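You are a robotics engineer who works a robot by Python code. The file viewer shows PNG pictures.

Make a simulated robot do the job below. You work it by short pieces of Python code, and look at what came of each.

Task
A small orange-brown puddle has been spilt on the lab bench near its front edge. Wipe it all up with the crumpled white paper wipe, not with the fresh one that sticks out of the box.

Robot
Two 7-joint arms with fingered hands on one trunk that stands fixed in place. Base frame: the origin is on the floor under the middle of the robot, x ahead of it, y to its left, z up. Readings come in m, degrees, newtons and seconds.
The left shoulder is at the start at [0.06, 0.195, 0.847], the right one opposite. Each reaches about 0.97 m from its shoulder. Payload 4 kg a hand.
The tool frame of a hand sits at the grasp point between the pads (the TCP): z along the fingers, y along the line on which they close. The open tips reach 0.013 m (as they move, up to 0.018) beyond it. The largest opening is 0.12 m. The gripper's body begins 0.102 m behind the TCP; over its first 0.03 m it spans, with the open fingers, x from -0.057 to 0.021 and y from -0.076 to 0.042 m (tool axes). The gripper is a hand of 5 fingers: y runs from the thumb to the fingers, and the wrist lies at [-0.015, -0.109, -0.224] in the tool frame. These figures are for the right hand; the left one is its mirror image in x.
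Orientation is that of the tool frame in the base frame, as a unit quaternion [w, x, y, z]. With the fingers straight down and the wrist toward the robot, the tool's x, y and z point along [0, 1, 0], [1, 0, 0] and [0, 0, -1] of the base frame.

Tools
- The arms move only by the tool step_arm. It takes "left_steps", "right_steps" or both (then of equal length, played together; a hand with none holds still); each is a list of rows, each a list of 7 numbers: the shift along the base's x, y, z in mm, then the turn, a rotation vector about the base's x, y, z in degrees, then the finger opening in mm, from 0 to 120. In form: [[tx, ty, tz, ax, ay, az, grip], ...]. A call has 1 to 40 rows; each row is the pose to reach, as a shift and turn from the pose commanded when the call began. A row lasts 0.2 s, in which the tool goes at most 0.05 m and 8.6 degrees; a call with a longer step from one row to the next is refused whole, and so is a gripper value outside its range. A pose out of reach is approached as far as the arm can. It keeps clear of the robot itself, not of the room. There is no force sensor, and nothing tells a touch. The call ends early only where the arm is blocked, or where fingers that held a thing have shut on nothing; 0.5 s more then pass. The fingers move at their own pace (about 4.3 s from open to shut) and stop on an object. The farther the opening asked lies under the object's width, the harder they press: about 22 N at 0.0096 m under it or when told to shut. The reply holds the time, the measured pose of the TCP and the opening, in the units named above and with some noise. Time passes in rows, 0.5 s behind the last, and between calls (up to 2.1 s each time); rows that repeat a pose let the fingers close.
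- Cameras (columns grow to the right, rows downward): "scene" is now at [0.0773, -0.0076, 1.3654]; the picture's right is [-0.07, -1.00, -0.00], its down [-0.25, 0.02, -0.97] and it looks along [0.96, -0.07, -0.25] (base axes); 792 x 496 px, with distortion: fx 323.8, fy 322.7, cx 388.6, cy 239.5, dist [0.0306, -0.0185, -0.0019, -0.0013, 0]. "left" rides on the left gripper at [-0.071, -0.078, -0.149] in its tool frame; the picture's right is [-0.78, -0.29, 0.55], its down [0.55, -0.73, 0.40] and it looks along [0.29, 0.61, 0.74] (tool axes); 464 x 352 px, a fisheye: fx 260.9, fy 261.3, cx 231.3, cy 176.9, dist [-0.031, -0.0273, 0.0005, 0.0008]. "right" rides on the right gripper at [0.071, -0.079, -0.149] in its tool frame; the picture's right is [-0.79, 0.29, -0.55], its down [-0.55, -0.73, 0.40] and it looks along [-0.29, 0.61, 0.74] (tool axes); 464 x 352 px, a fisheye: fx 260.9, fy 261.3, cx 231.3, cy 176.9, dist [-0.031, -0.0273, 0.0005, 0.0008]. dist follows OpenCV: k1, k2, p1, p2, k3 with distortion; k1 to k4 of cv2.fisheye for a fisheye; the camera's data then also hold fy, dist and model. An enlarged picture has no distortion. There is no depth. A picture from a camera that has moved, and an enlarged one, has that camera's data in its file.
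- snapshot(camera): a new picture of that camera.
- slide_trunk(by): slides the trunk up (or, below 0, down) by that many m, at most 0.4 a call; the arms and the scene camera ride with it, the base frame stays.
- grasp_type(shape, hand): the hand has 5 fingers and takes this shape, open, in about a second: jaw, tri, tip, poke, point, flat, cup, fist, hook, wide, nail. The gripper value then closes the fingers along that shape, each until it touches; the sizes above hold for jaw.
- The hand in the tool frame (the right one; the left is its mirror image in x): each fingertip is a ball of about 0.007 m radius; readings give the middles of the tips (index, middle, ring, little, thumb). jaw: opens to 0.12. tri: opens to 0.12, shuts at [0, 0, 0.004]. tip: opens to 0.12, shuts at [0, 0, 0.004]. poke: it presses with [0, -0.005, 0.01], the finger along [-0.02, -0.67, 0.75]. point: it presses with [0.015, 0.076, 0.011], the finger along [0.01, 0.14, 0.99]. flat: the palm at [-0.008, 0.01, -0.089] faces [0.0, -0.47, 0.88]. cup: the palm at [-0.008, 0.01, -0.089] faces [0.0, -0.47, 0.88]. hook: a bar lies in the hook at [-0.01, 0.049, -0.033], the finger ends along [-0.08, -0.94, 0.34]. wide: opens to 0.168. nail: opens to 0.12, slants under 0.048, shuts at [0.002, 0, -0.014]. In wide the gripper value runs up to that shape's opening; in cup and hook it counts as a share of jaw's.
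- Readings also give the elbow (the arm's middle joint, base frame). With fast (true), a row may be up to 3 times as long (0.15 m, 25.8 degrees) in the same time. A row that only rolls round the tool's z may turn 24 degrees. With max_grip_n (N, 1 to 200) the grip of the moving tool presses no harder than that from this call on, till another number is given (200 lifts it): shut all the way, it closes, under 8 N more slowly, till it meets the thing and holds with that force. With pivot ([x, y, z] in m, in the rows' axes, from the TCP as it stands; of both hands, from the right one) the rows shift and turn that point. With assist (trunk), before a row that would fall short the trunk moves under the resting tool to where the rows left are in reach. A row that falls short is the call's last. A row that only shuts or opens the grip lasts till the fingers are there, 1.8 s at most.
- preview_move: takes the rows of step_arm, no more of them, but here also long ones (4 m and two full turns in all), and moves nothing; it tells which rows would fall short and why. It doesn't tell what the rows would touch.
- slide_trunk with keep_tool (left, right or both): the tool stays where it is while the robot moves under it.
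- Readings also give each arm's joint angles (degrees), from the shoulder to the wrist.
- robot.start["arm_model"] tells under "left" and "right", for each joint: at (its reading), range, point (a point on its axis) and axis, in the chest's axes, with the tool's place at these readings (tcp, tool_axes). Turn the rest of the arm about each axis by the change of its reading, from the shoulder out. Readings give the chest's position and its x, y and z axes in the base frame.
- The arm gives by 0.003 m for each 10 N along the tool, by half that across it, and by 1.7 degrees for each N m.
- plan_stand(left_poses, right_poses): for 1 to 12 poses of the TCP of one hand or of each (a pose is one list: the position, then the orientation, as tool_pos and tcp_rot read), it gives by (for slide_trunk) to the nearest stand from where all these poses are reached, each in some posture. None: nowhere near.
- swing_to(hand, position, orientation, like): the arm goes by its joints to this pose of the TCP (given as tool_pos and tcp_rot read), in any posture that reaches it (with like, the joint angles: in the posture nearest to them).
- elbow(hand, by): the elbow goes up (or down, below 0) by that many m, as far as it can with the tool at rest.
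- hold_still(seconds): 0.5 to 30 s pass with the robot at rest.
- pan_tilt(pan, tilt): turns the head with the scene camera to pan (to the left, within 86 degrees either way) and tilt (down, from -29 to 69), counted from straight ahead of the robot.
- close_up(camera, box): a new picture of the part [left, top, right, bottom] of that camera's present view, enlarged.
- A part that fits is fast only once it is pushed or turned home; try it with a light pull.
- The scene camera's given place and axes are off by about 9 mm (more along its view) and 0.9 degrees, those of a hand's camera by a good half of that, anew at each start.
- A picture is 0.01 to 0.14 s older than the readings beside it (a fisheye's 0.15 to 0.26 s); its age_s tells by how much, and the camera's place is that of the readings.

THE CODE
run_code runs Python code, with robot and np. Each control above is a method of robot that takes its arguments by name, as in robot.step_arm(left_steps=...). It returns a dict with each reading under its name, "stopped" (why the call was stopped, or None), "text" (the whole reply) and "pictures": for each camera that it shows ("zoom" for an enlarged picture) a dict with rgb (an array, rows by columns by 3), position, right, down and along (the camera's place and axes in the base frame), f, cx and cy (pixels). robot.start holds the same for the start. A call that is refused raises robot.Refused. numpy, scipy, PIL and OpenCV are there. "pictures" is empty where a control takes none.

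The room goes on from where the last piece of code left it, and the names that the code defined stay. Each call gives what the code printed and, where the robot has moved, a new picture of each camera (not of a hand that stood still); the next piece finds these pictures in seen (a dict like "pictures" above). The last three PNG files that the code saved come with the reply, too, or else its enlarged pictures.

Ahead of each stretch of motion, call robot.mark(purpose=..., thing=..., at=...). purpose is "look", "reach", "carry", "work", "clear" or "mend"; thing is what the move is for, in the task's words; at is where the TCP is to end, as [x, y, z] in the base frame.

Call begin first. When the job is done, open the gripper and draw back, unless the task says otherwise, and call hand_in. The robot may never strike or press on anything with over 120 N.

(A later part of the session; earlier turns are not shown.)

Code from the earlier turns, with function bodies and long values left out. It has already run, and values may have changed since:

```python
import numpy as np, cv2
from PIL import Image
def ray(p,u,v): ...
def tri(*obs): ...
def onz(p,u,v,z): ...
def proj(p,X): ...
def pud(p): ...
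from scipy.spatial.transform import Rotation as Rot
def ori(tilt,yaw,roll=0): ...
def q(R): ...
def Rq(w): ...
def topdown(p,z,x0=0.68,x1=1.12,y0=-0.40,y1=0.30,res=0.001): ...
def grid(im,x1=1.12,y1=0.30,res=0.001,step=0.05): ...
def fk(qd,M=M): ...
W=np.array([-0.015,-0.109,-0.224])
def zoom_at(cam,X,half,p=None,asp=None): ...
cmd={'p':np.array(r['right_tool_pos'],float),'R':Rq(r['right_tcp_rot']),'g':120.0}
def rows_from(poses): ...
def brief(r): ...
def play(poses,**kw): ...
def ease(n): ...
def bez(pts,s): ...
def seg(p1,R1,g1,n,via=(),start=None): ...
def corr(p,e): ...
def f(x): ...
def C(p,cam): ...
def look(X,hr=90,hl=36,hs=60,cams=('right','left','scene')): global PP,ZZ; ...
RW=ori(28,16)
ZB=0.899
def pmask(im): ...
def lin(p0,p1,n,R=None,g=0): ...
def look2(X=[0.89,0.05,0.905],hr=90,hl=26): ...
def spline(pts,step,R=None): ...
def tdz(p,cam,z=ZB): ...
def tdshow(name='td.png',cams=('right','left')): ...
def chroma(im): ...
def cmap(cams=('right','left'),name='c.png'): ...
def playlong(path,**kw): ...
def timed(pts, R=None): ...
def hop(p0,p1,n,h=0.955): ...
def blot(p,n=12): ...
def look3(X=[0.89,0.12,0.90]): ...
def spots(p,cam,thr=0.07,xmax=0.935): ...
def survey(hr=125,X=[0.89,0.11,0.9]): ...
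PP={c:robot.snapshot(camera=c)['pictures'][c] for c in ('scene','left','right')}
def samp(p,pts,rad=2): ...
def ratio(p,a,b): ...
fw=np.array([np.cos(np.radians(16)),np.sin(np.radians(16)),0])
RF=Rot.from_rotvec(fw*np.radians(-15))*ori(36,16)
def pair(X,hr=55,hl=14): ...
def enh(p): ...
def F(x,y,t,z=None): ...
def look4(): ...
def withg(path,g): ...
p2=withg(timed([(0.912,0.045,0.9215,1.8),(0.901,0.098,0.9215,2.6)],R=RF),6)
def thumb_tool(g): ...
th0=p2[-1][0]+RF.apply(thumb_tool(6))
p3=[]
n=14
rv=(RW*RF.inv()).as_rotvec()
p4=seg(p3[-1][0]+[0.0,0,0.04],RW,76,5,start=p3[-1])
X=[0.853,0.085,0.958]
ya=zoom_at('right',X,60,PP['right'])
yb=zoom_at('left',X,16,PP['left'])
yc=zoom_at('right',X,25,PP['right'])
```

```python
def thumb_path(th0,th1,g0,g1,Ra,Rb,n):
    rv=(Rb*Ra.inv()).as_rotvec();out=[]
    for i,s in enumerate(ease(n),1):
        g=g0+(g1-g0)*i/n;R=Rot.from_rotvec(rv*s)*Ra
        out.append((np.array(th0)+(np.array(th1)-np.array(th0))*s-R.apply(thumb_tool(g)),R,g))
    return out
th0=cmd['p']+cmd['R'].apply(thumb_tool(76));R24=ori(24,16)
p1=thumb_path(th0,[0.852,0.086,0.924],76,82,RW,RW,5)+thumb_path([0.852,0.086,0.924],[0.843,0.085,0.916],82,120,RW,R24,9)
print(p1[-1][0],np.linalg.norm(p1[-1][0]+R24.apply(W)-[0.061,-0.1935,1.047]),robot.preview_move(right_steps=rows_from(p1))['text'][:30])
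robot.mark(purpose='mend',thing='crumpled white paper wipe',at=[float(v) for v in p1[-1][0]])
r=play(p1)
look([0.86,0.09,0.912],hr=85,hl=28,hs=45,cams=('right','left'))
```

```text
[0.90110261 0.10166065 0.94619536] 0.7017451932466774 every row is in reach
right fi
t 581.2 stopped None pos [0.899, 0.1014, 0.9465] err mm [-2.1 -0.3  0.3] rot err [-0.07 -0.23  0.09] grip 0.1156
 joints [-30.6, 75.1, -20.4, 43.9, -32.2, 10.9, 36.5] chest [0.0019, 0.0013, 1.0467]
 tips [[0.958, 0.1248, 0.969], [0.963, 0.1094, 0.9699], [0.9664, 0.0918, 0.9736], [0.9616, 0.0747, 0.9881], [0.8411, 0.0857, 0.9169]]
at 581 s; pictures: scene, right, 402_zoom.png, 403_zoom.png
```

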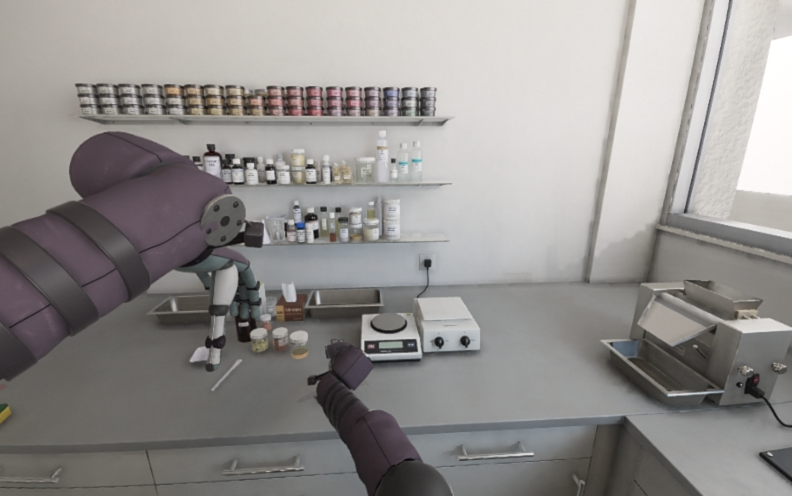

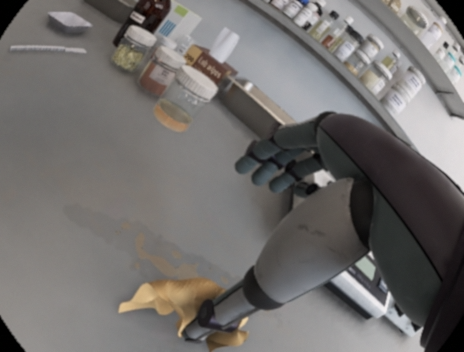

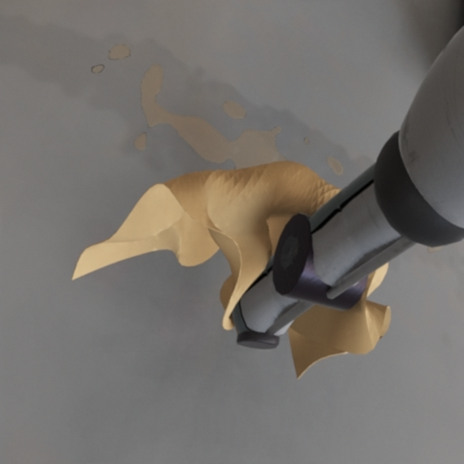

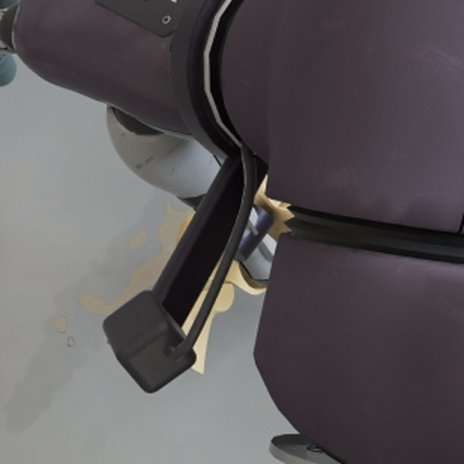

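```python
p0=cmd['p'].copy();p1_=p0-fw*0.022+[0,0,0.028]
robot.mark(purpose='clear',thing='crumpled white paper wipe',at=[float(v) for v in p1_])
r=play(seg(p1_,ori(20,16),120,7,via=[p0-fw*0.024]))
look([0.855,0.09,0.915],hr=85,hl=28,hs=45,cams=('right','left'))
```

```text
t 582.9 stopped None pos [0.8782, 0.0957, 0.9748] err mm [-1.8  0.1  0.6] rot err [-0.02 -0.07  0.09] grip 0.1156
 joints [-30.7, 69.0, -15.1, 47.6, -32.4, 17.6, 32.1] chest [0.0018, 0.0013, 1.0467]
 tips [[0.9387, 0.1195, 0.9927], [0.9437, 0.1041, 0.9935], [0.9473, 0.0865, 0.9973], [0.9436, 0.0697, 1.0124], [0.8183, 0.0795, 0.9496]]
at 583 s; pictures: scene, right, 409_zoom.png, 410_zoom.png
```

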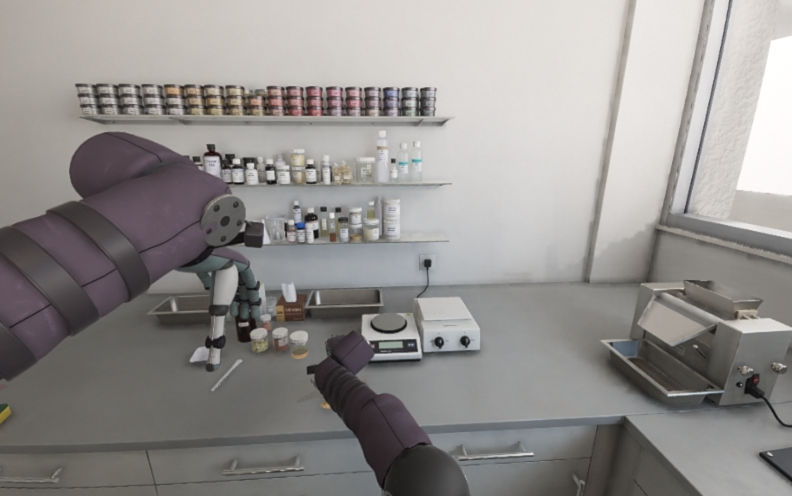

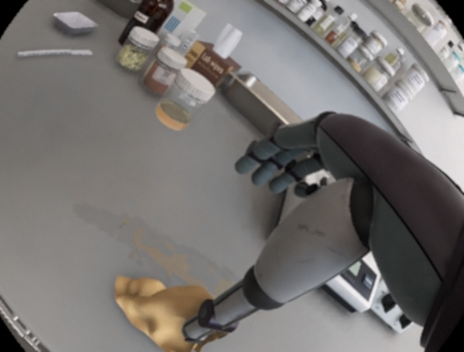

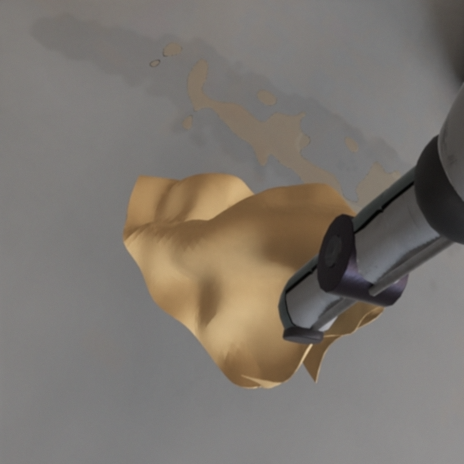

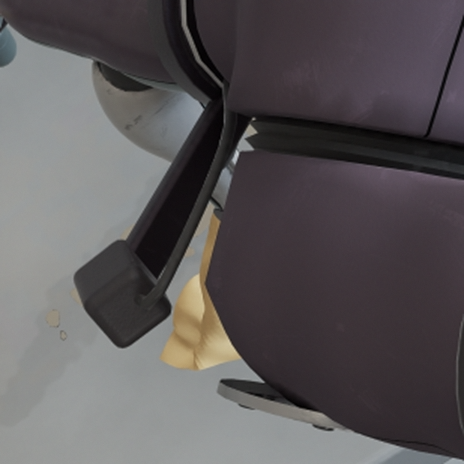

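```python
cr,cl=C(ZZ['right'],'r'),C(ZZ['left'],'l')
for a,b in (((138,177),(161,361)),((124,238),(197,371)),((230,175),(187,283)),((328,184),(215,212))):
    print(a,tri((cr,*a),(cl,*b)))
for uv in ((138,177),(124,238),(160,305),(240,386),(275,387),(316,381),(383,310),(328,184),(230,175),(250,270)):
    print(uv,onz(cr,*uv,0.90),onz(cr,*uv,0.92),onz(cr,*uv,0.935))
def tdz(p,cam,z=ZB): return topdown(C(p,cam),z,0.76,0.98,-0.05,0.21,0.0005)
ZZ['right']=zoom_at('right',[0.86,0.08,0.90],110,PP['right']);ZZ['left']=zoom_at('left',[0.86,0.08,0.90],40,PP['left'])
tdshow()
```

```text
(138, 177) (array([0.8508, 0.1368, 0.8818]), [0.1, 0.1])
(124, 238) (array([0.8247, 0.1264, 0.8998]), [0.3, 0.3])
(230, 175) (array([0.8663, 0.1109, 0.8957]), [0.3, 0.3])
(328, 184) (array([0.8517, 0.0887, 0.9454]), [2.4, 2.4])
(138, 177) [0.8413 0.1364 0.9   ] [0.8309 0.1358 0.92  ] [0.8231 0.1354 0.935 ]
(124, 238) [0.8247 0.1261 0.9   ] [0.816  0.1267 0.92  ] [0.8096 0.1271 0.935 ]
(160, 305) [0.8173 0.1042 0.9   ] [0.8094 0.107  0.92  ] [0.8036 0.1092 0.935 ]
(240, 386) [0.8147 0.0693 0.9   ] [0.8072 0.076  0.92  ] [0.8015 0.0809 0.935 ]
(275, 387) [0.8204 0.0587 0.9   ] [0.8122 0.0665 0.92  ] [0.8061 0.0723 0.935 ]
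(316, 381) [0.8292 0.0463 0.9   ] [0.8201 0.0554 0.92  ] [0.8132 0.0622 0.935 ]
(383, 310) [0.8633 0.0303 0.9   ] [0.8505 0.0411 0.92  ] [0.8409 0.0492 0.935 ]
(328, 184) [0.8902 0.0744 0.9   ] [0.8746 0.0805 0.92  ] [0.8628 0.085  0.935 ]
(230, 175) [0.8638 0.1112 0.9   ] [0.851  0.1133 0.92  ] [0.8414 0.1149 0.935 ]
(250, 270) [0.8422 0.0851 0.9   ] [0.8317 0.0901 0.92  ] [0.8238 0.0938 0.935 ]
at 583 s; pictures: td.png
```

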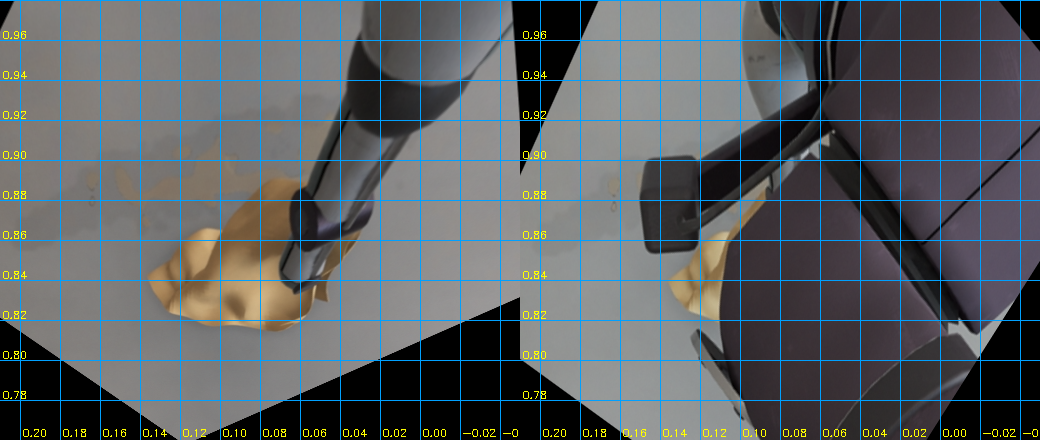

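```python
R20=ori(20,16);R26=ori(26,16)
th0=cmd['p']+cmd['R'].apply(thumb_tool(120))
p1=[]
for i,s in enumerate(ease(7),1):
    g=120-25*i/7;th=bez([th0,[0.793,0.079,0.945],[0.796,0.080,0.9105]],s);p1.append((th-R20.apply(thumb_tool(g)),R20,g))
p2=thumb_path([0.796,0.080,0.9105],[0.861,0.092,0.9105],95,64,R20,R26,16)
print(p2[-1][0],robot.preview_move(right_steps=rows_from(p1+p2))['text'][:30])
robot.mark(purpose='work',thing='orange-brown puddle',at=[float(v) for v in p2[-1][0]])
r=play(p1+p2)
look([0.885,0.095,0.912],hr=90,hl=30,hs=45,cams=('right','left'))
```

```text
[0.89088508 0.10056941 0.93686352] every row is in reach
right fi
t 587.9 stopped None pos [0.888, 0.1007, 0.9367] err mm [-2.9  0.1 -0.2] rot err [-0.02  0.17  0.27] grip 0.0635
 joints [-35.7, 74.6, -30.6, 51.9, -27.1, 3.1, 40.3] chest [0.0018, 0.0014, 1.0467]
 tips [[0.922, 0.1171, 0.9492], [0.9279, 0.1005, 0.9495], [0.9291, 0.0844, 0.9536], [0.9303, 0.0686, 0.9685], [0.8548, 0.0904, 0.9155]]
at 588 s; pictures: scene, right, 419_zoom.png, 420_zoom.png
```

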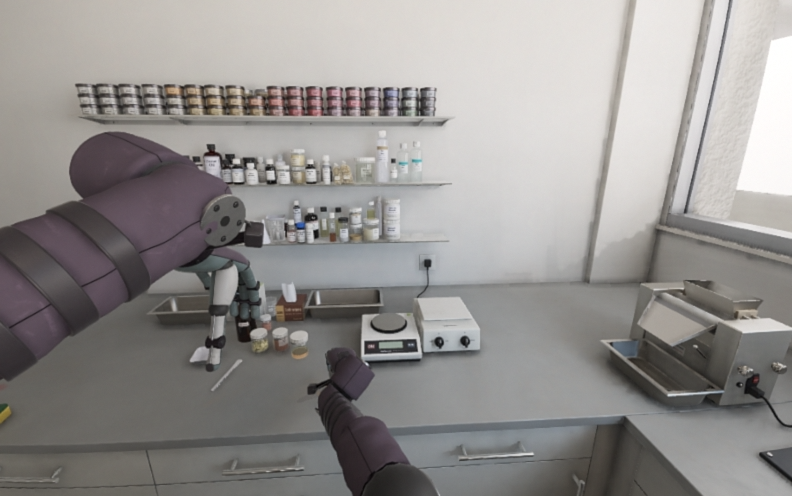

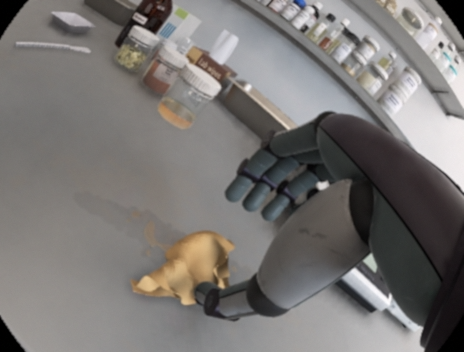

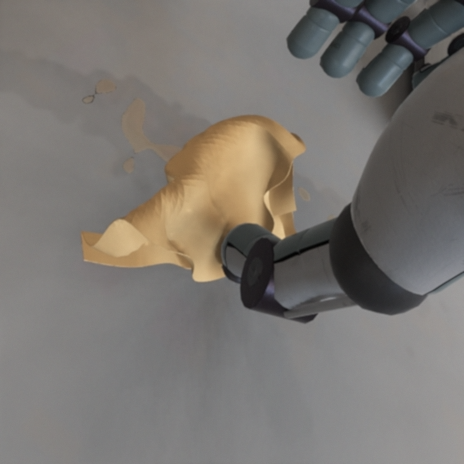

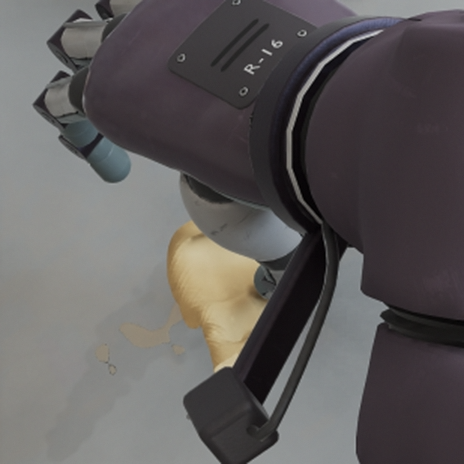

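```python
def thumb_tool(g):
    g=g/1000;return np.array([0,-(0.0075+g/2),np.interp(g,[0,0.007,0.064,0.076,0.104,0.12],[0.004,0.003,0.004,0.003,0.004,0.003])])
th0=cmd['p']+cmd['R'].apply(thumb_tool(64));print(th0)
p1=thumb_path(th0,[0.878,0.092,0.9135],64,12,R26,R26,13)
robot.mark(purpose='reach',thing='crumpled white paper wipe',at=[float(v) for v in p1[-1][0]])
r=play(p1)
look([0.885,0.095,0.912],hr=90,hl=26,hs=45,cams=('right','left'))
```

```text
[0.85844357 0.09126696 0.91595268]
t 591.2 stopped None pos [0.8859, 0.0945, 0.9236] err mm [-2.5 -0.5  1.4] rot err [-0.02  0.17  0.27] grip 0.0136
 joints [-36.6, 75.2, -33.3, 54.7, -25.0, 0.0, 40.6] chest [0.0018, 0.0013, 1.0467]
 tips [[0.8978, 0.1042, 0.9257], [0.9032, 0.0885, 0.9269], [0.9018, 0.0711, 0.9274], [0.9029, 0.0544, 0.942], [0.8766, 0.0922, 0.915]]
at 591 s; pictures: scene, right, 426_zoom.png, 427_zoom.png
```

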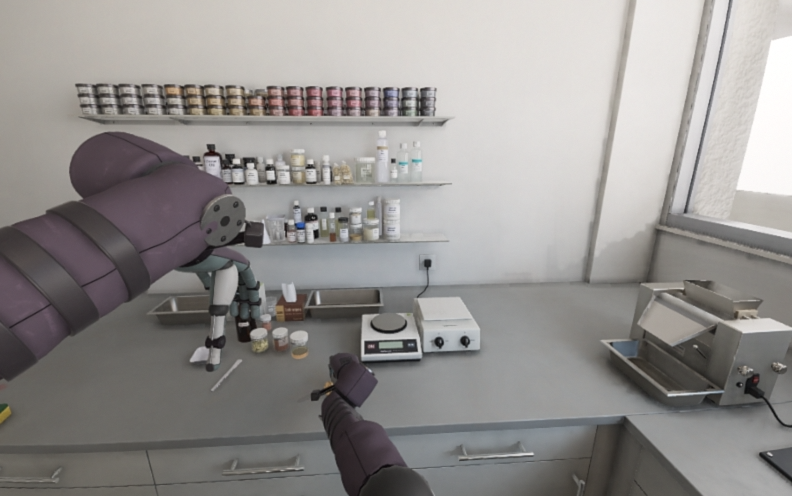

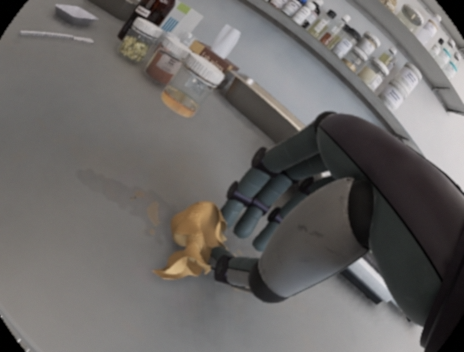

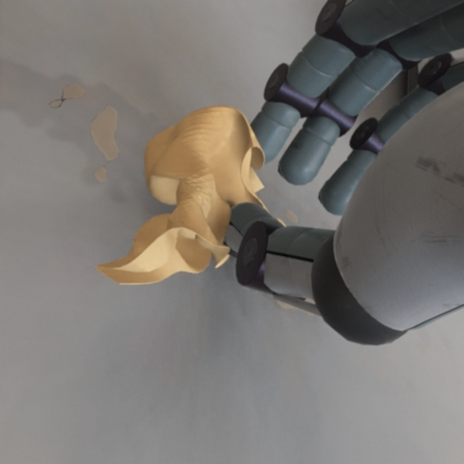

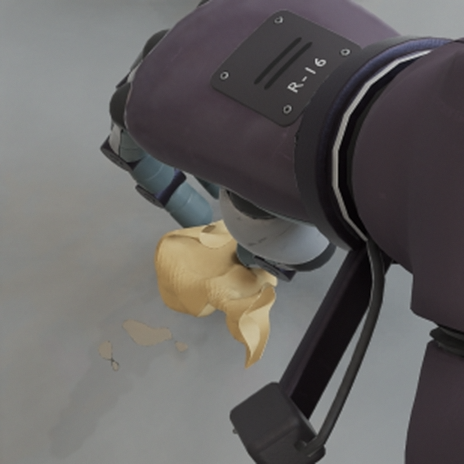

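```python
X=[0.882,0.105,0.915]
ya=zoom_at('right',X,50,PP['right']);yb=zoom_at('left',X,13,PP['left'])
Image.fromarray(np.hstack([ya['rgb'],yb['rgb']])).save('a.png')
tips=np.array(r['right_tool_pos'])+Rq(r['right_tcp_rot']).apply(np.array(r['right_fingertips']))
print(proj(C(ya,'r'),tips).round(),proj(C(yb,'l'),tips).round())
```

```text
[[315. 146.]
 [397. 186.]
 [474. 255.]
 [607. 265.]
 [296. 305.]] [[216. 193.]
 [243. 160.]
 [283. 134.]
 [306.  85.]
 [276. 223.]]
at 591 s; pictures: a.png
```

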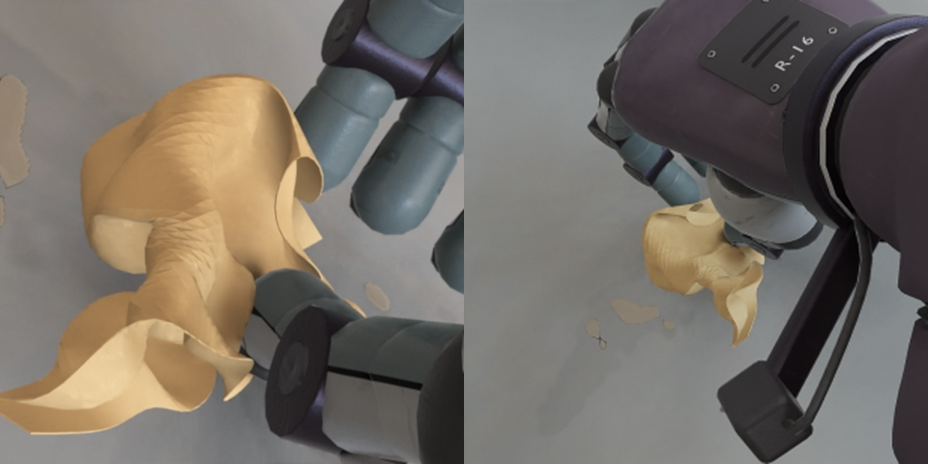

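```python
cr,cl=C(ya,'r'),C(yb,'l')
print('curl',tri((cr,302,157),(cl,226,212)),'left bottom',tri((cr,95,215),(cl,222,293)),'flap tip',tri((cr,0,398),(cl,270,346)))
R22=ori(22,16)
th0=cmd['p']+cmd['R'].apply(thumb_tool(12));thA=[0.851,0.101,0.9165];thB=[0.875,0.106,0.9135]
p1=[];rv=(R22*R26.inv()).as_rotvec()
for i,s in enumerate(ease(10),1):
    g=12+44*i/10;R=Rot.from_rotvec(rv*s)*R26;th=bez([th0,[0.855,0.086,0.925],[0.848,0.10,0.95],thA],s);p1.append((th-R.apply(thumb_tool(g)),R,g))
print(p1[-1][0],robot.preview_move(right_steps=rows_from(p1))['text'][:30])
robot.mark(purpose='mend',thing='crumpled white paper wipe',at=[0.886,0.109,0.922])
r=play(p1)
look([0.88,0.11,0.915],hr=80,hl=22,hs=45,cams=('right','left'))
```

```text
curl (array([0.882 , 0.106 , 0.9321]), [0.7, 0.7]) left bottom (array([0.8634, 0.1243, 0.9144]), [0.5, 0.5]) flap tip (array([0.8228, 0.1201, 0.9232]), [0.1, 0.1])
[0.88125011 0.10967408 0.93337714] every row is in reach
right fi
t 593.9 stopped None pos [0.8796, 0.1105, 0.9333] err mm [-1.7  0.8 -0.1] rot err [-0.01 -0.32  0.05] grip 0.055
 joints [-34.2, 73.7, -24.5, 49.9, -29.2, 9.5, 37.8] chest [0.0019, 0.0014, 1.0467]
 tips [[0.9106, 0.127, 0.9421], [0.9156, 0.1091, 0.9418], [0.9193, 0.0927, 0.9467], [0.9196, 0.0768, 0.9617], [0.8494, 0.1005, 0.916]]
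at 594 s; pictures: scene, right, 436_zoom.png, 437_zoom.png
```

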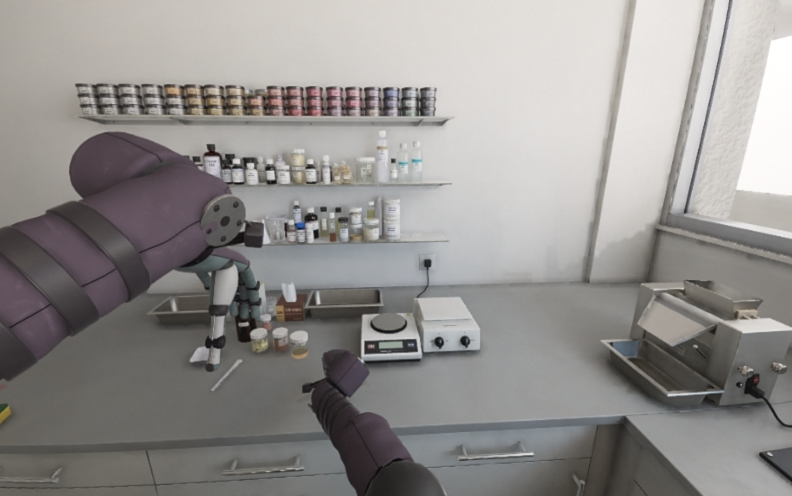

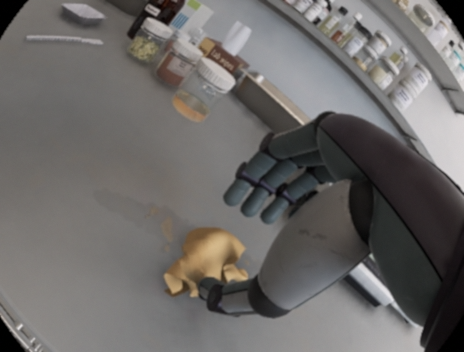

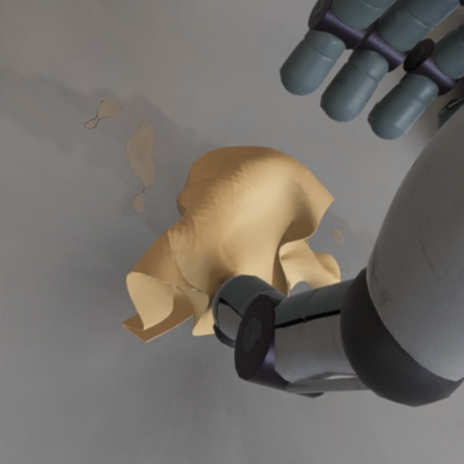

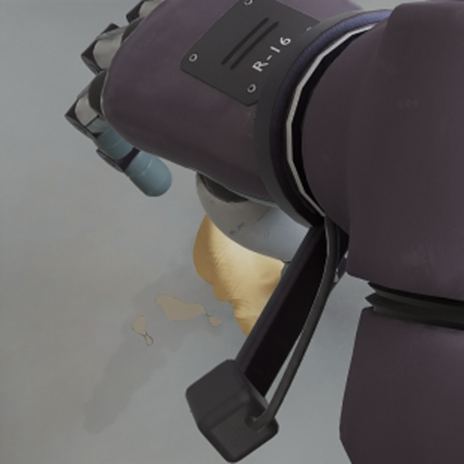

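```python
p1=thumb_path(thA,[0.871,0.103,0.9115],56,10,R22,R22,11)
robot.mark(purpose='reach',thing='crumpled white paper wipe',at=[float(v) for v in p1[-1][0]])
r=play(p1)
look([0.88,0.105,0.915],hr=80,hl=22,hs=45,cams=('right','left'))
```

```text
t 596.6 stopped None pos [0.8803, 0.1062, 0.9194] err mm [-0.7  0.3  0.4] rot err [ 0.15 -0.29  0.08] grip 0.0199
 joints [-34.3, 74.7, -26.2, 50.8, -28.3, 7.4, 38.5] chest [0.0018, 0.0014, 1.0467]
 tips [[0.894, 0.1164, 0.9216], [0.8991, 0.0997, 0.9212], [0.8982, 0.0833, 0.9246], [0.8994, 0.067, 0.9384], [0.8662, 0.1037, 0.911]]
at 597 s; pictures: scene, right, 443_zoom.png, 444_zoom.png
```

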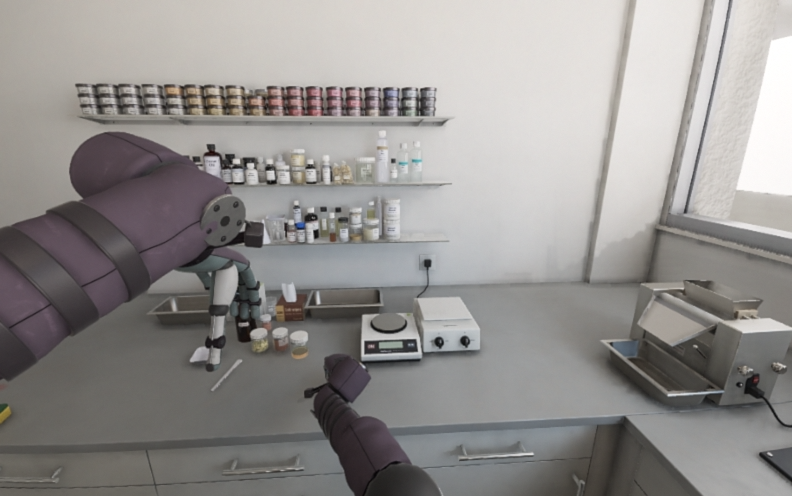

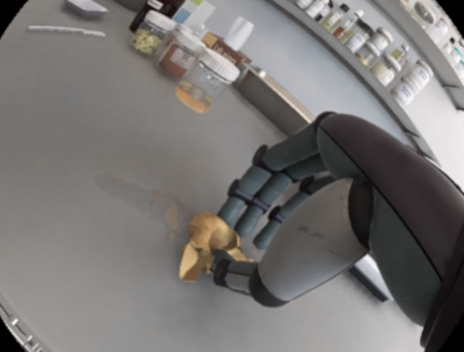

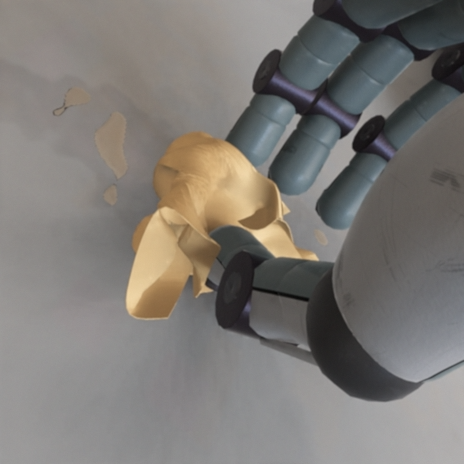

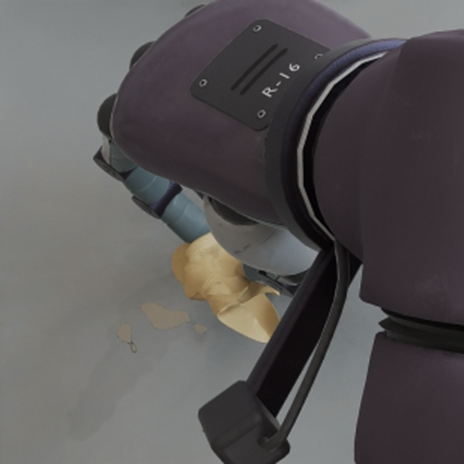

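```python
robot.mark(purpose='work',thing='orange-brown puddle',at=[float(v) for v in cmd['p']])
r=robot.hold_still(seconds=10);brief(r)
look([0.88,0.105,0.915],hr=70,hl=18,hs=45,cams=('right','left'))
```

```text
t 606.6 stopped None pos [0.8803, 0.1062, 0.9191] err mm [-0.7  0.3  0.1] rot err [ 0.15 -0.29  0.08] grip 0.0092
 joints [-34.3, 74.7, -26.2, 50.8, -28.3, 7.4, 38.5] chest [0.0018, 0.0014, 1.0467]
 tips [[0.8888, 0.1151, 0.9186], [0.8939, 0.0988, 0.9196], [0.8924, 0.081, 0.9201], [0.8937, 0.0665, 0.936], [0.8712, 0.1034, 0.912]]
at 607 s; pictures: scene, right, 450_zoom.png, 451_zoom.png
```

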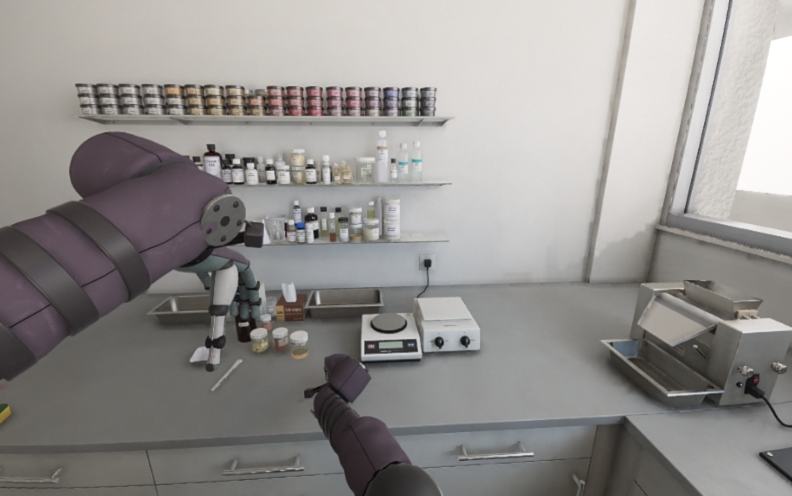

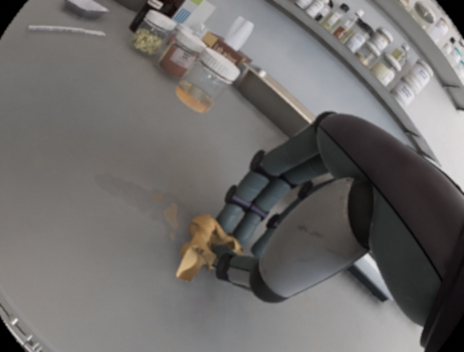

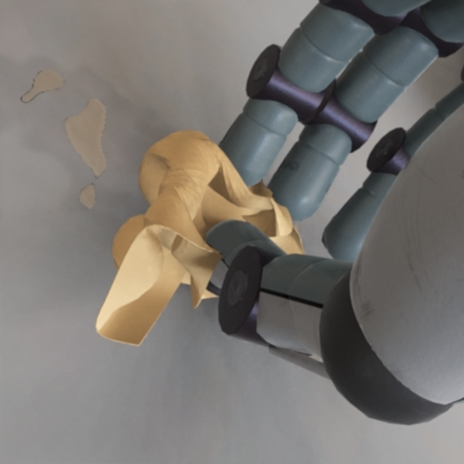

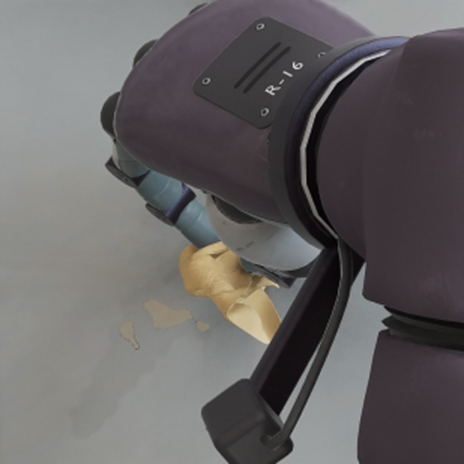

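```python
zw=0.9185
p1=[(cmd['p'],R22,5)]+seg([0.892,0.143,zw],RW,5,24,start=(cmd['p'],R22,5))
print(robot.preview_move(right_steps=rows_from(p1))['text'][:30])
robot.mark(purpose='work',thing='orange-brown puddle',at=[0.915,0.025,zw])
r=play(p1)
p2=withg(timed([(0.896,0.11,zw,5.0),(0.897,0.06,zw,7.0),(0.915,0.025,zw,5.0)],R=RW),5)
r=playlong(p2)
def tdz(p,cam,z=ZB): return topdown(C(p,cam),z,0.80,0.98,-0.05,0.21,0.0005)
look4()
```

```text
every row is in reach
right fi
t 611.8 stopped None pos [0.8918, 0.1426, 0.9187] err mm [-0.2 -0.4  0.2] rot err [-0.04  0.22  0.17] grip 0.0033
 joints [-38.3, 82.4, -37.2, 45.1, -23.6, 3.2, 45.7] chest [0.0018, 0.0015, 1.0467]
 tips [[0.899, 0.1516, 0.9181], [0.9035, 0.1345, 0.9171], [0.902, 0.117, 0.9199], [0.9014, 0.1011, 0.933], [0.8847, 0.1402, 0.9113]]
t 618.0 stopped None pos [0.8941, 0.1057, 0.9192] err mm [-2.1  1.2  0.7] rot err [-0.04  0.22  0.17] grip 0.0033
 joints [-37.1, 78.5, -36.4, 51.4, -23.3, -1.0, 42.6] chest [0.0018, 0.0014, 1.0467]
 tips [[0.9013, 0.1147, 0.9186], [0.9058, 0.0976, 0.9176], [0.9043, 0.0801, 0.9204], [0.9037, 0.0642, 0.9335], [0.887, 0.1033, 0.9118]]
t 624.0 stopped None pos [0.8957, 0.0625, 0.9189] err mm [-1.2 -0.3  0.4] rot err [-0.04  0.22  0.17] grip 0.0033
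 joints [-35.0, 74.3, -34.7, 57.4, -24.2, -5.0, 39.5] chest [0.0018, 0.0013, 1.0467]
 tips [[0.9029, 0.0715, 0.9183], [0.9074, 0.0544, 0.9173], [0.9059, 0.0369, 0.9201], [0.9053, 0.021, 0.9332], [0.8886, 0.0601, 0.9115]]
t 629.6 stopped None pos [0.9125, 0.0263, 0.9182] err mm [-2.5  1.3 -0.3] rot err [-0.04  0.22  0.17] grip 0.0033
 joints [-28.0, 72.4, -27.5, 54.7, -30.7, -4.0, 37.4] chest [0.0019, 0.0011, 1.0467]
 tips [[0.9197, 0.0353, 0.9176], [0.9242, 0.0182, 0.9166], [0.9227, 0.0007, 0.9194], [0.9221, -0.0152, 0.9325], [0.9054, 0.0239, 0.9108]]
at 630 s; pictures: scene, right, a.png, c.png, s.png
```

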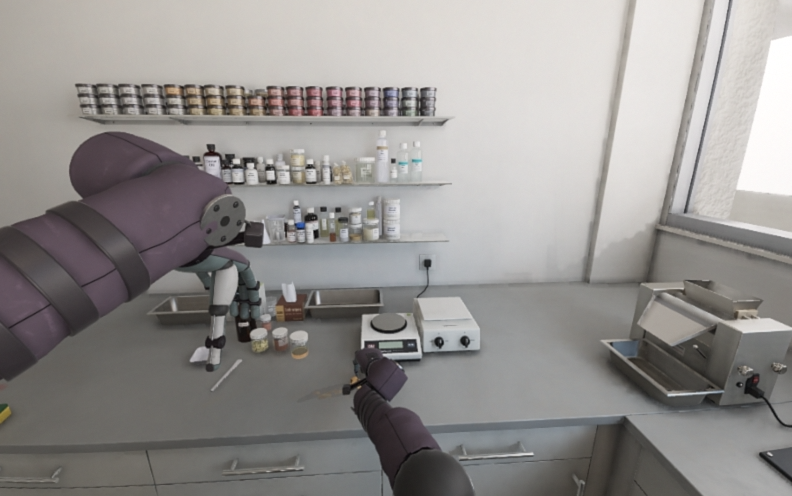

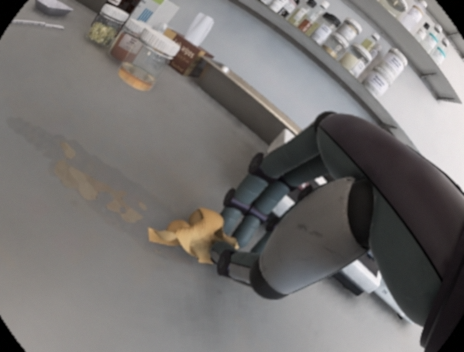

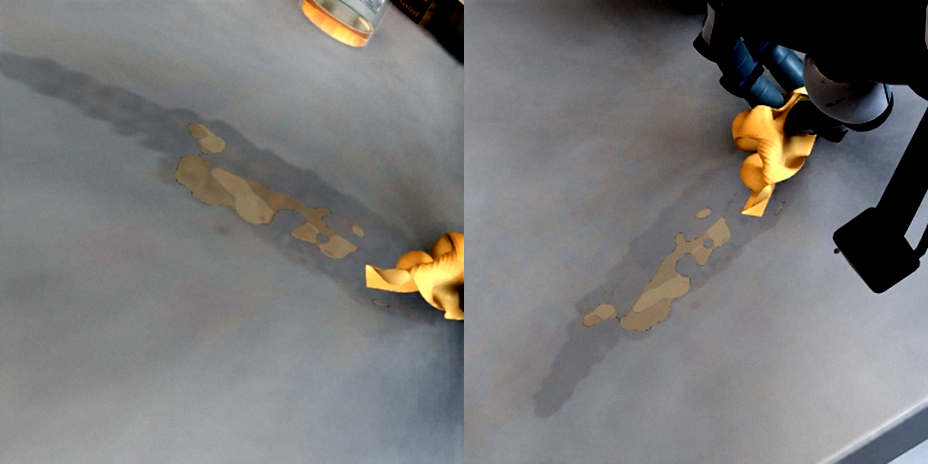

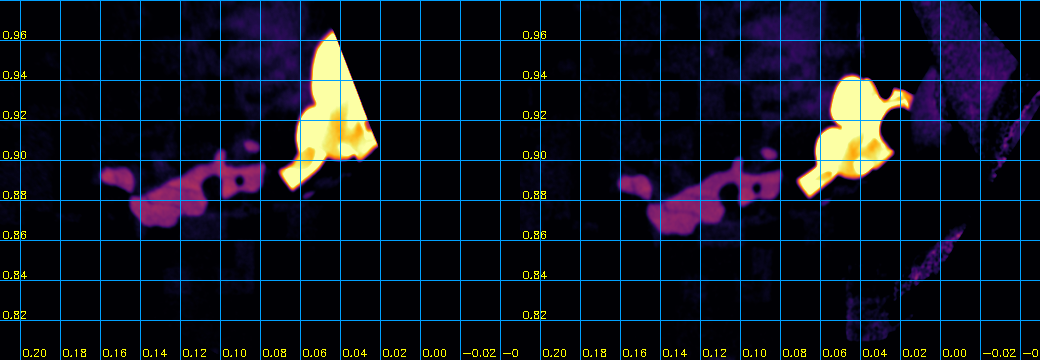

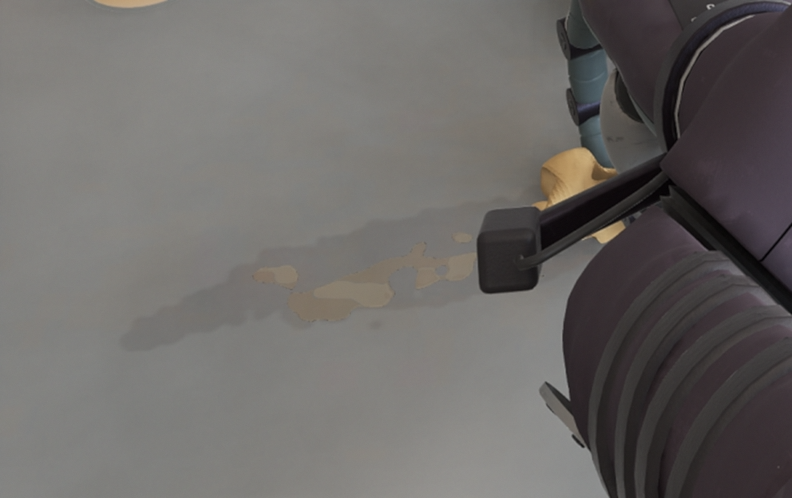

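```python
robot.mark(purpose='work',thing='orange-brown puddle',at=[0.915,0.025,0.921])
r=play(withg(timed([(0.915,0.025,0.921,1.0)],R=RW),5))
robot.hold_still(seconds=30)
robot.mark(purpose='carry',thing='crumpled white paper wipe',at=[0.895,-0.25,0.925])
r=play(seg([0.905,-0.02,0.95],RW,5,9,via=[[0.915,0.025,0.95]]))
look2([0.895,0.06,0.91],hr=110,hl=40)
Image.fromarray(np.hstack([ZZ['right']['rgb'],ZZ['left']['rgb']])).save('a.png');cmap()
Image.fromarray(zoom_at('scene',[0.89,0.08,0.90],50,PP['scene'])['rgb']).save('s.png')
```

```text
t 631.1 stopped None pos [0.9128, 0.0257, 0.9212] err mm [-2.2  0.7  0.2] rot err [-0.04  0.22  0.17] grip 0.0033
 joints [-28.1, 72.1, -27.4, 54.9, -30.7, -3.9, 37.3] chest [0.0019, 0.0011, 1.0467]
 tips [[0.92, 0.0347, 0.9206], [0.9245, 0.0176, 0.9196], [0.923, 0.0001, 0.9224], [0.9224, -0.0158, 0.9355], [0.9057, 0.0233, 0.9138]]
t 663.3 stopped None pos [0.9044, -0.0209, 0.9504] err mm [-0.6 -0.9  0.4] rot err [-0.04  0.22  0.17] grip 0.0033
 joints [-26.9, 64.4, -27.7, 64.1, -41.1, -8.0, 44.1] chest [0.0019, 0.001, 1.047]
 tips [[0.9116, -0.0119, 0.9498], [0.9161, -0.029, 0.9488], [0.9146, -0.0465, 0.9516], [0.914, -0.0624, 0.9647], [0.8973, -0.0233, 0.943]]
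at 663 s; pictures: scene, right, a.png, c.png, s.png
```

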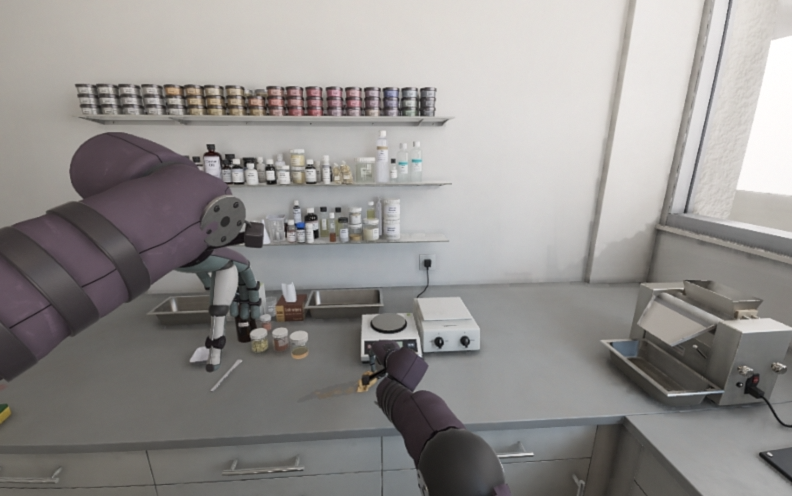

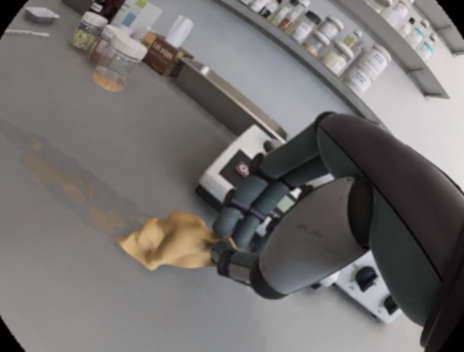

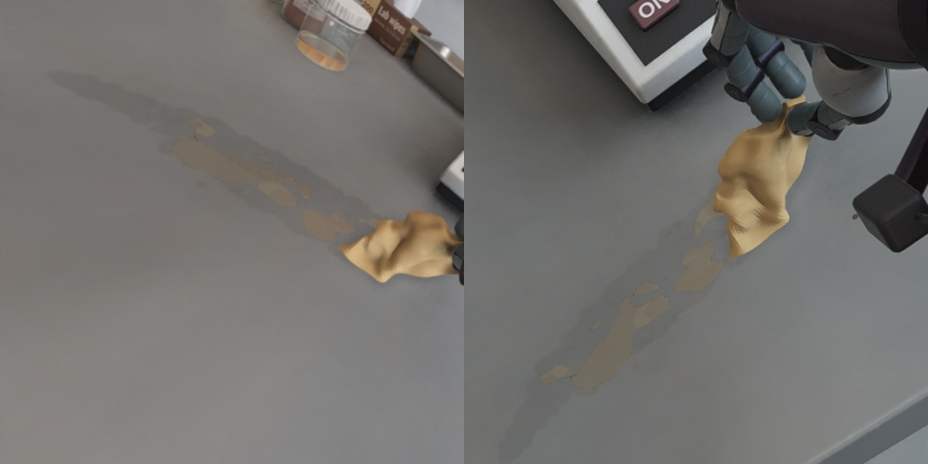

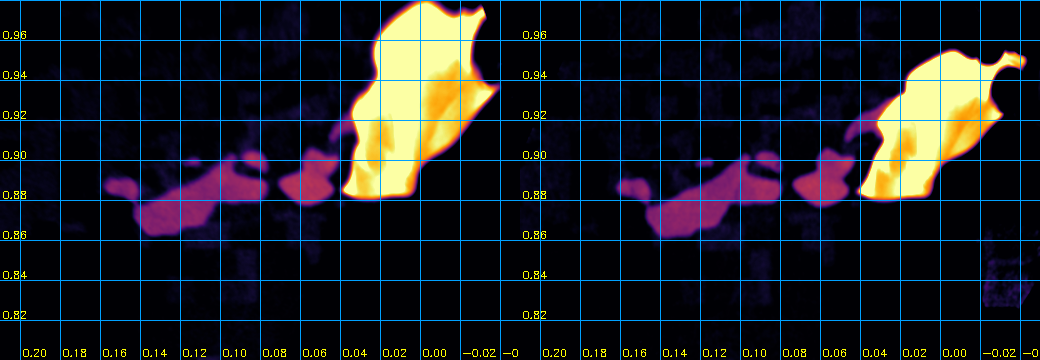

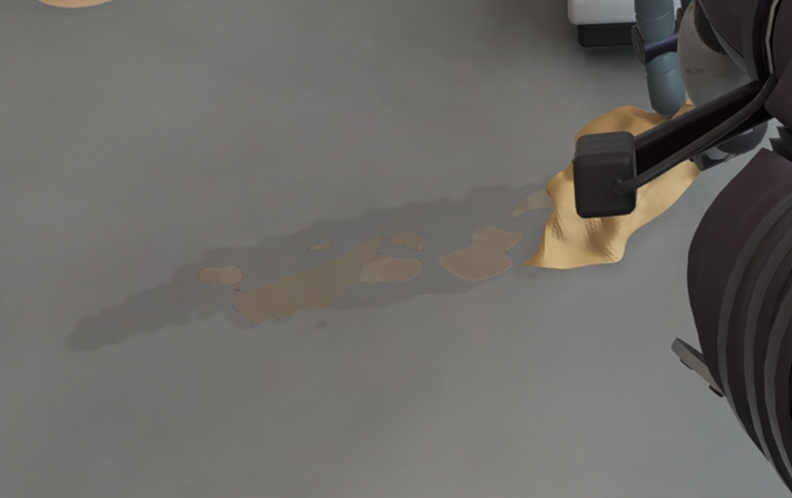

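```python
R32=ori(32,16)
robot.mark(purpose='work',thing='orange-brown puddle',at=[0.905,0.0,0.94])
H1=[0.888,0.105,0.945]
p1=[(cmd['p'],RW,0)]+seg(H1,R32,0,14,via=[[0.905,-0.005,1.02],[0.885,0.17,1.02]],start=(cmd['p'],RW,0))
print(robot.preview_move(right_steps=rows_from(p1))['text'][:30],np.array([p[0] for p in p1]).round(3).tolist())
r=play(p1)
look([0.875,0.13,0.915],hr=100,hl=32,hs=45,cams=('right','left'))
```

```text
every row is in reach
right fi [[0.905, -0.02, 0.95], [0.905, -0.019, 0.953], [0.905, -0.017, 0.96], [0.904, -0.01, 0.97], [0.903, 0.003, 0.982], [0.901, 0.022, 0.993], [0.898, 0.047, 1.0], [0.895, 0.072, 1.002], [0.892, 0.095, 0.999], [0.89, 0.112, 0.991], [0.888, 0.119, 0.979], [0.888, 0.118, 0.967], [0.888, 0.113, 0.956], [0.888, 0.107, 0.948], [0.888, 0.105, 0.945]]
t 666.7 stopped None pos [0.8865, 0.106, 0.9467] err mm [-1.5  1.   1.7] rot err [ 0.23 -0.15  0.38] grip 0.0007
 joints [-43.4, 78.8, -47.6, 58.8, -20.6, -9.4, 49.8] chest [0.0018, 0.0014, 1.047]
 tips [[0.8934, 0.1144, 0.9463], [0.8968, 0.098, 0.9452], [0.895, 0.0805, 0.9475], [0.8938, 0.0634, 0.9615], [0.883, 0.1055, 0.9405]]
at 667 s; pictures: scene, right, 480_zoom.png, 481_zoom.png
```

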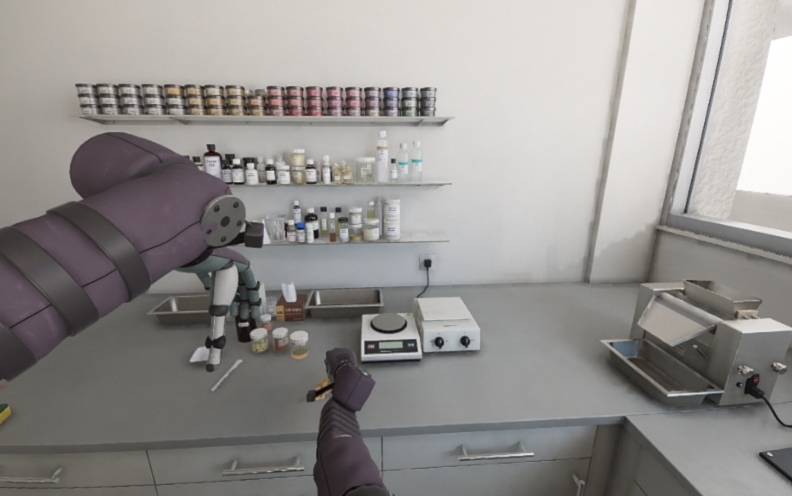

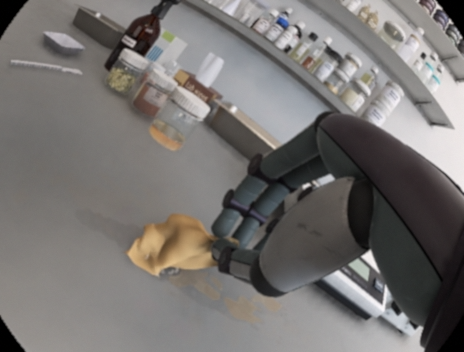

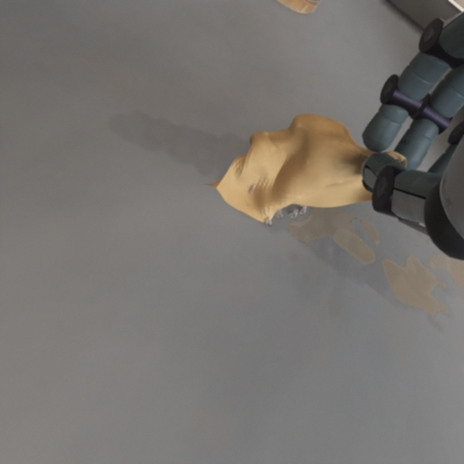

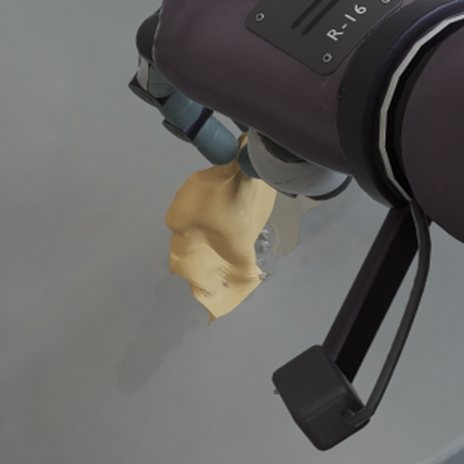

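```python
zm=0.943
p2=timed([(0.889,0.088,zm,4.6),(0.902,0.058,zm,7.0),(0.903,0.022,zm,7.0),(0.925,0.0,zm,5.4)],R=R32)
robot.mark(purpose='work',thing='orange-brown puddle',at=[float(v) for v in p2[-1][0]])
r=playlong(p2)
def look5():
    look2([0.895,0.08,0.91],hr=110,hl=40)
    Image.fromarray(np.hstack([ZZ['right']['rgb'],ZZ['left']['rgb']])).save('a.png');cmap()
    Image.fromarray(zoom_at('scene',[0.89,0.08,0.90],50,PP['scene'])['rgb']).save('s.png')
look5()
```

```text
t 675.2 stopped None pos [0.8943, 0.0761, 0.9427] err mm [-1.   2.  -0.3] rot err [ 0.23 -0.15  0.38] grip 0.0007
 joints [-40.8, 76.8, -45.7, 60.5, -22.5, -11.6, 48.3] chest [0.0018, 0.0013, 1.047]
 tips [[0.9012, 0.0845, 0.9423], [0.9046, 0.0681, 0.9412], [0.9028, 0.0506, 0.9435], [0.9016, 0.0335, 0.9575], [0.8908, 0.0756, 0.9365]]
t 683.4 stopped None pos [0.8989, 0.0346, 0.9432] err mm [-3.7 -0.4  0.2] rot err [ 0.23 -0.15  0.38] grip 0.0007
 joints [-37.3, 73.6, -43.2, 62.9, -25.7, -14.2, 46.5] chest [0.0018, 0.0012, 1.047]
 tips [[0.9058, 0.043, 0.9428], [0.9092, 0.0266, 0.9417], [0.9074, 0.0091, 0.944], [0.9062, -0.008, 0.958], [0.8954, 0.0341, 0.937]]
t 691.9 stopped None pos [0.924, -0.0005, 0.9436] err mm [-1.  -0.5  0.6] rot err [ 0.14 -0.08  0.36] grip 0.0007
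 joints [-29.8, 72.2, -36.8, 58.2, -34.4, -12.9, 47.6] chest [0.0019, 0.0011, 1.047]
 tips [[0.9309, 0.0079, 0.9432], [0.9343, -0.0085, 0.9421], [0.9325, -0.026, 0.9444], [0.9313, -0.0431, 0.9584], [0.9205, -0.001, 0.9374]]
at 692 s; pictures: scene, right, a.png, c.png, s.png
```

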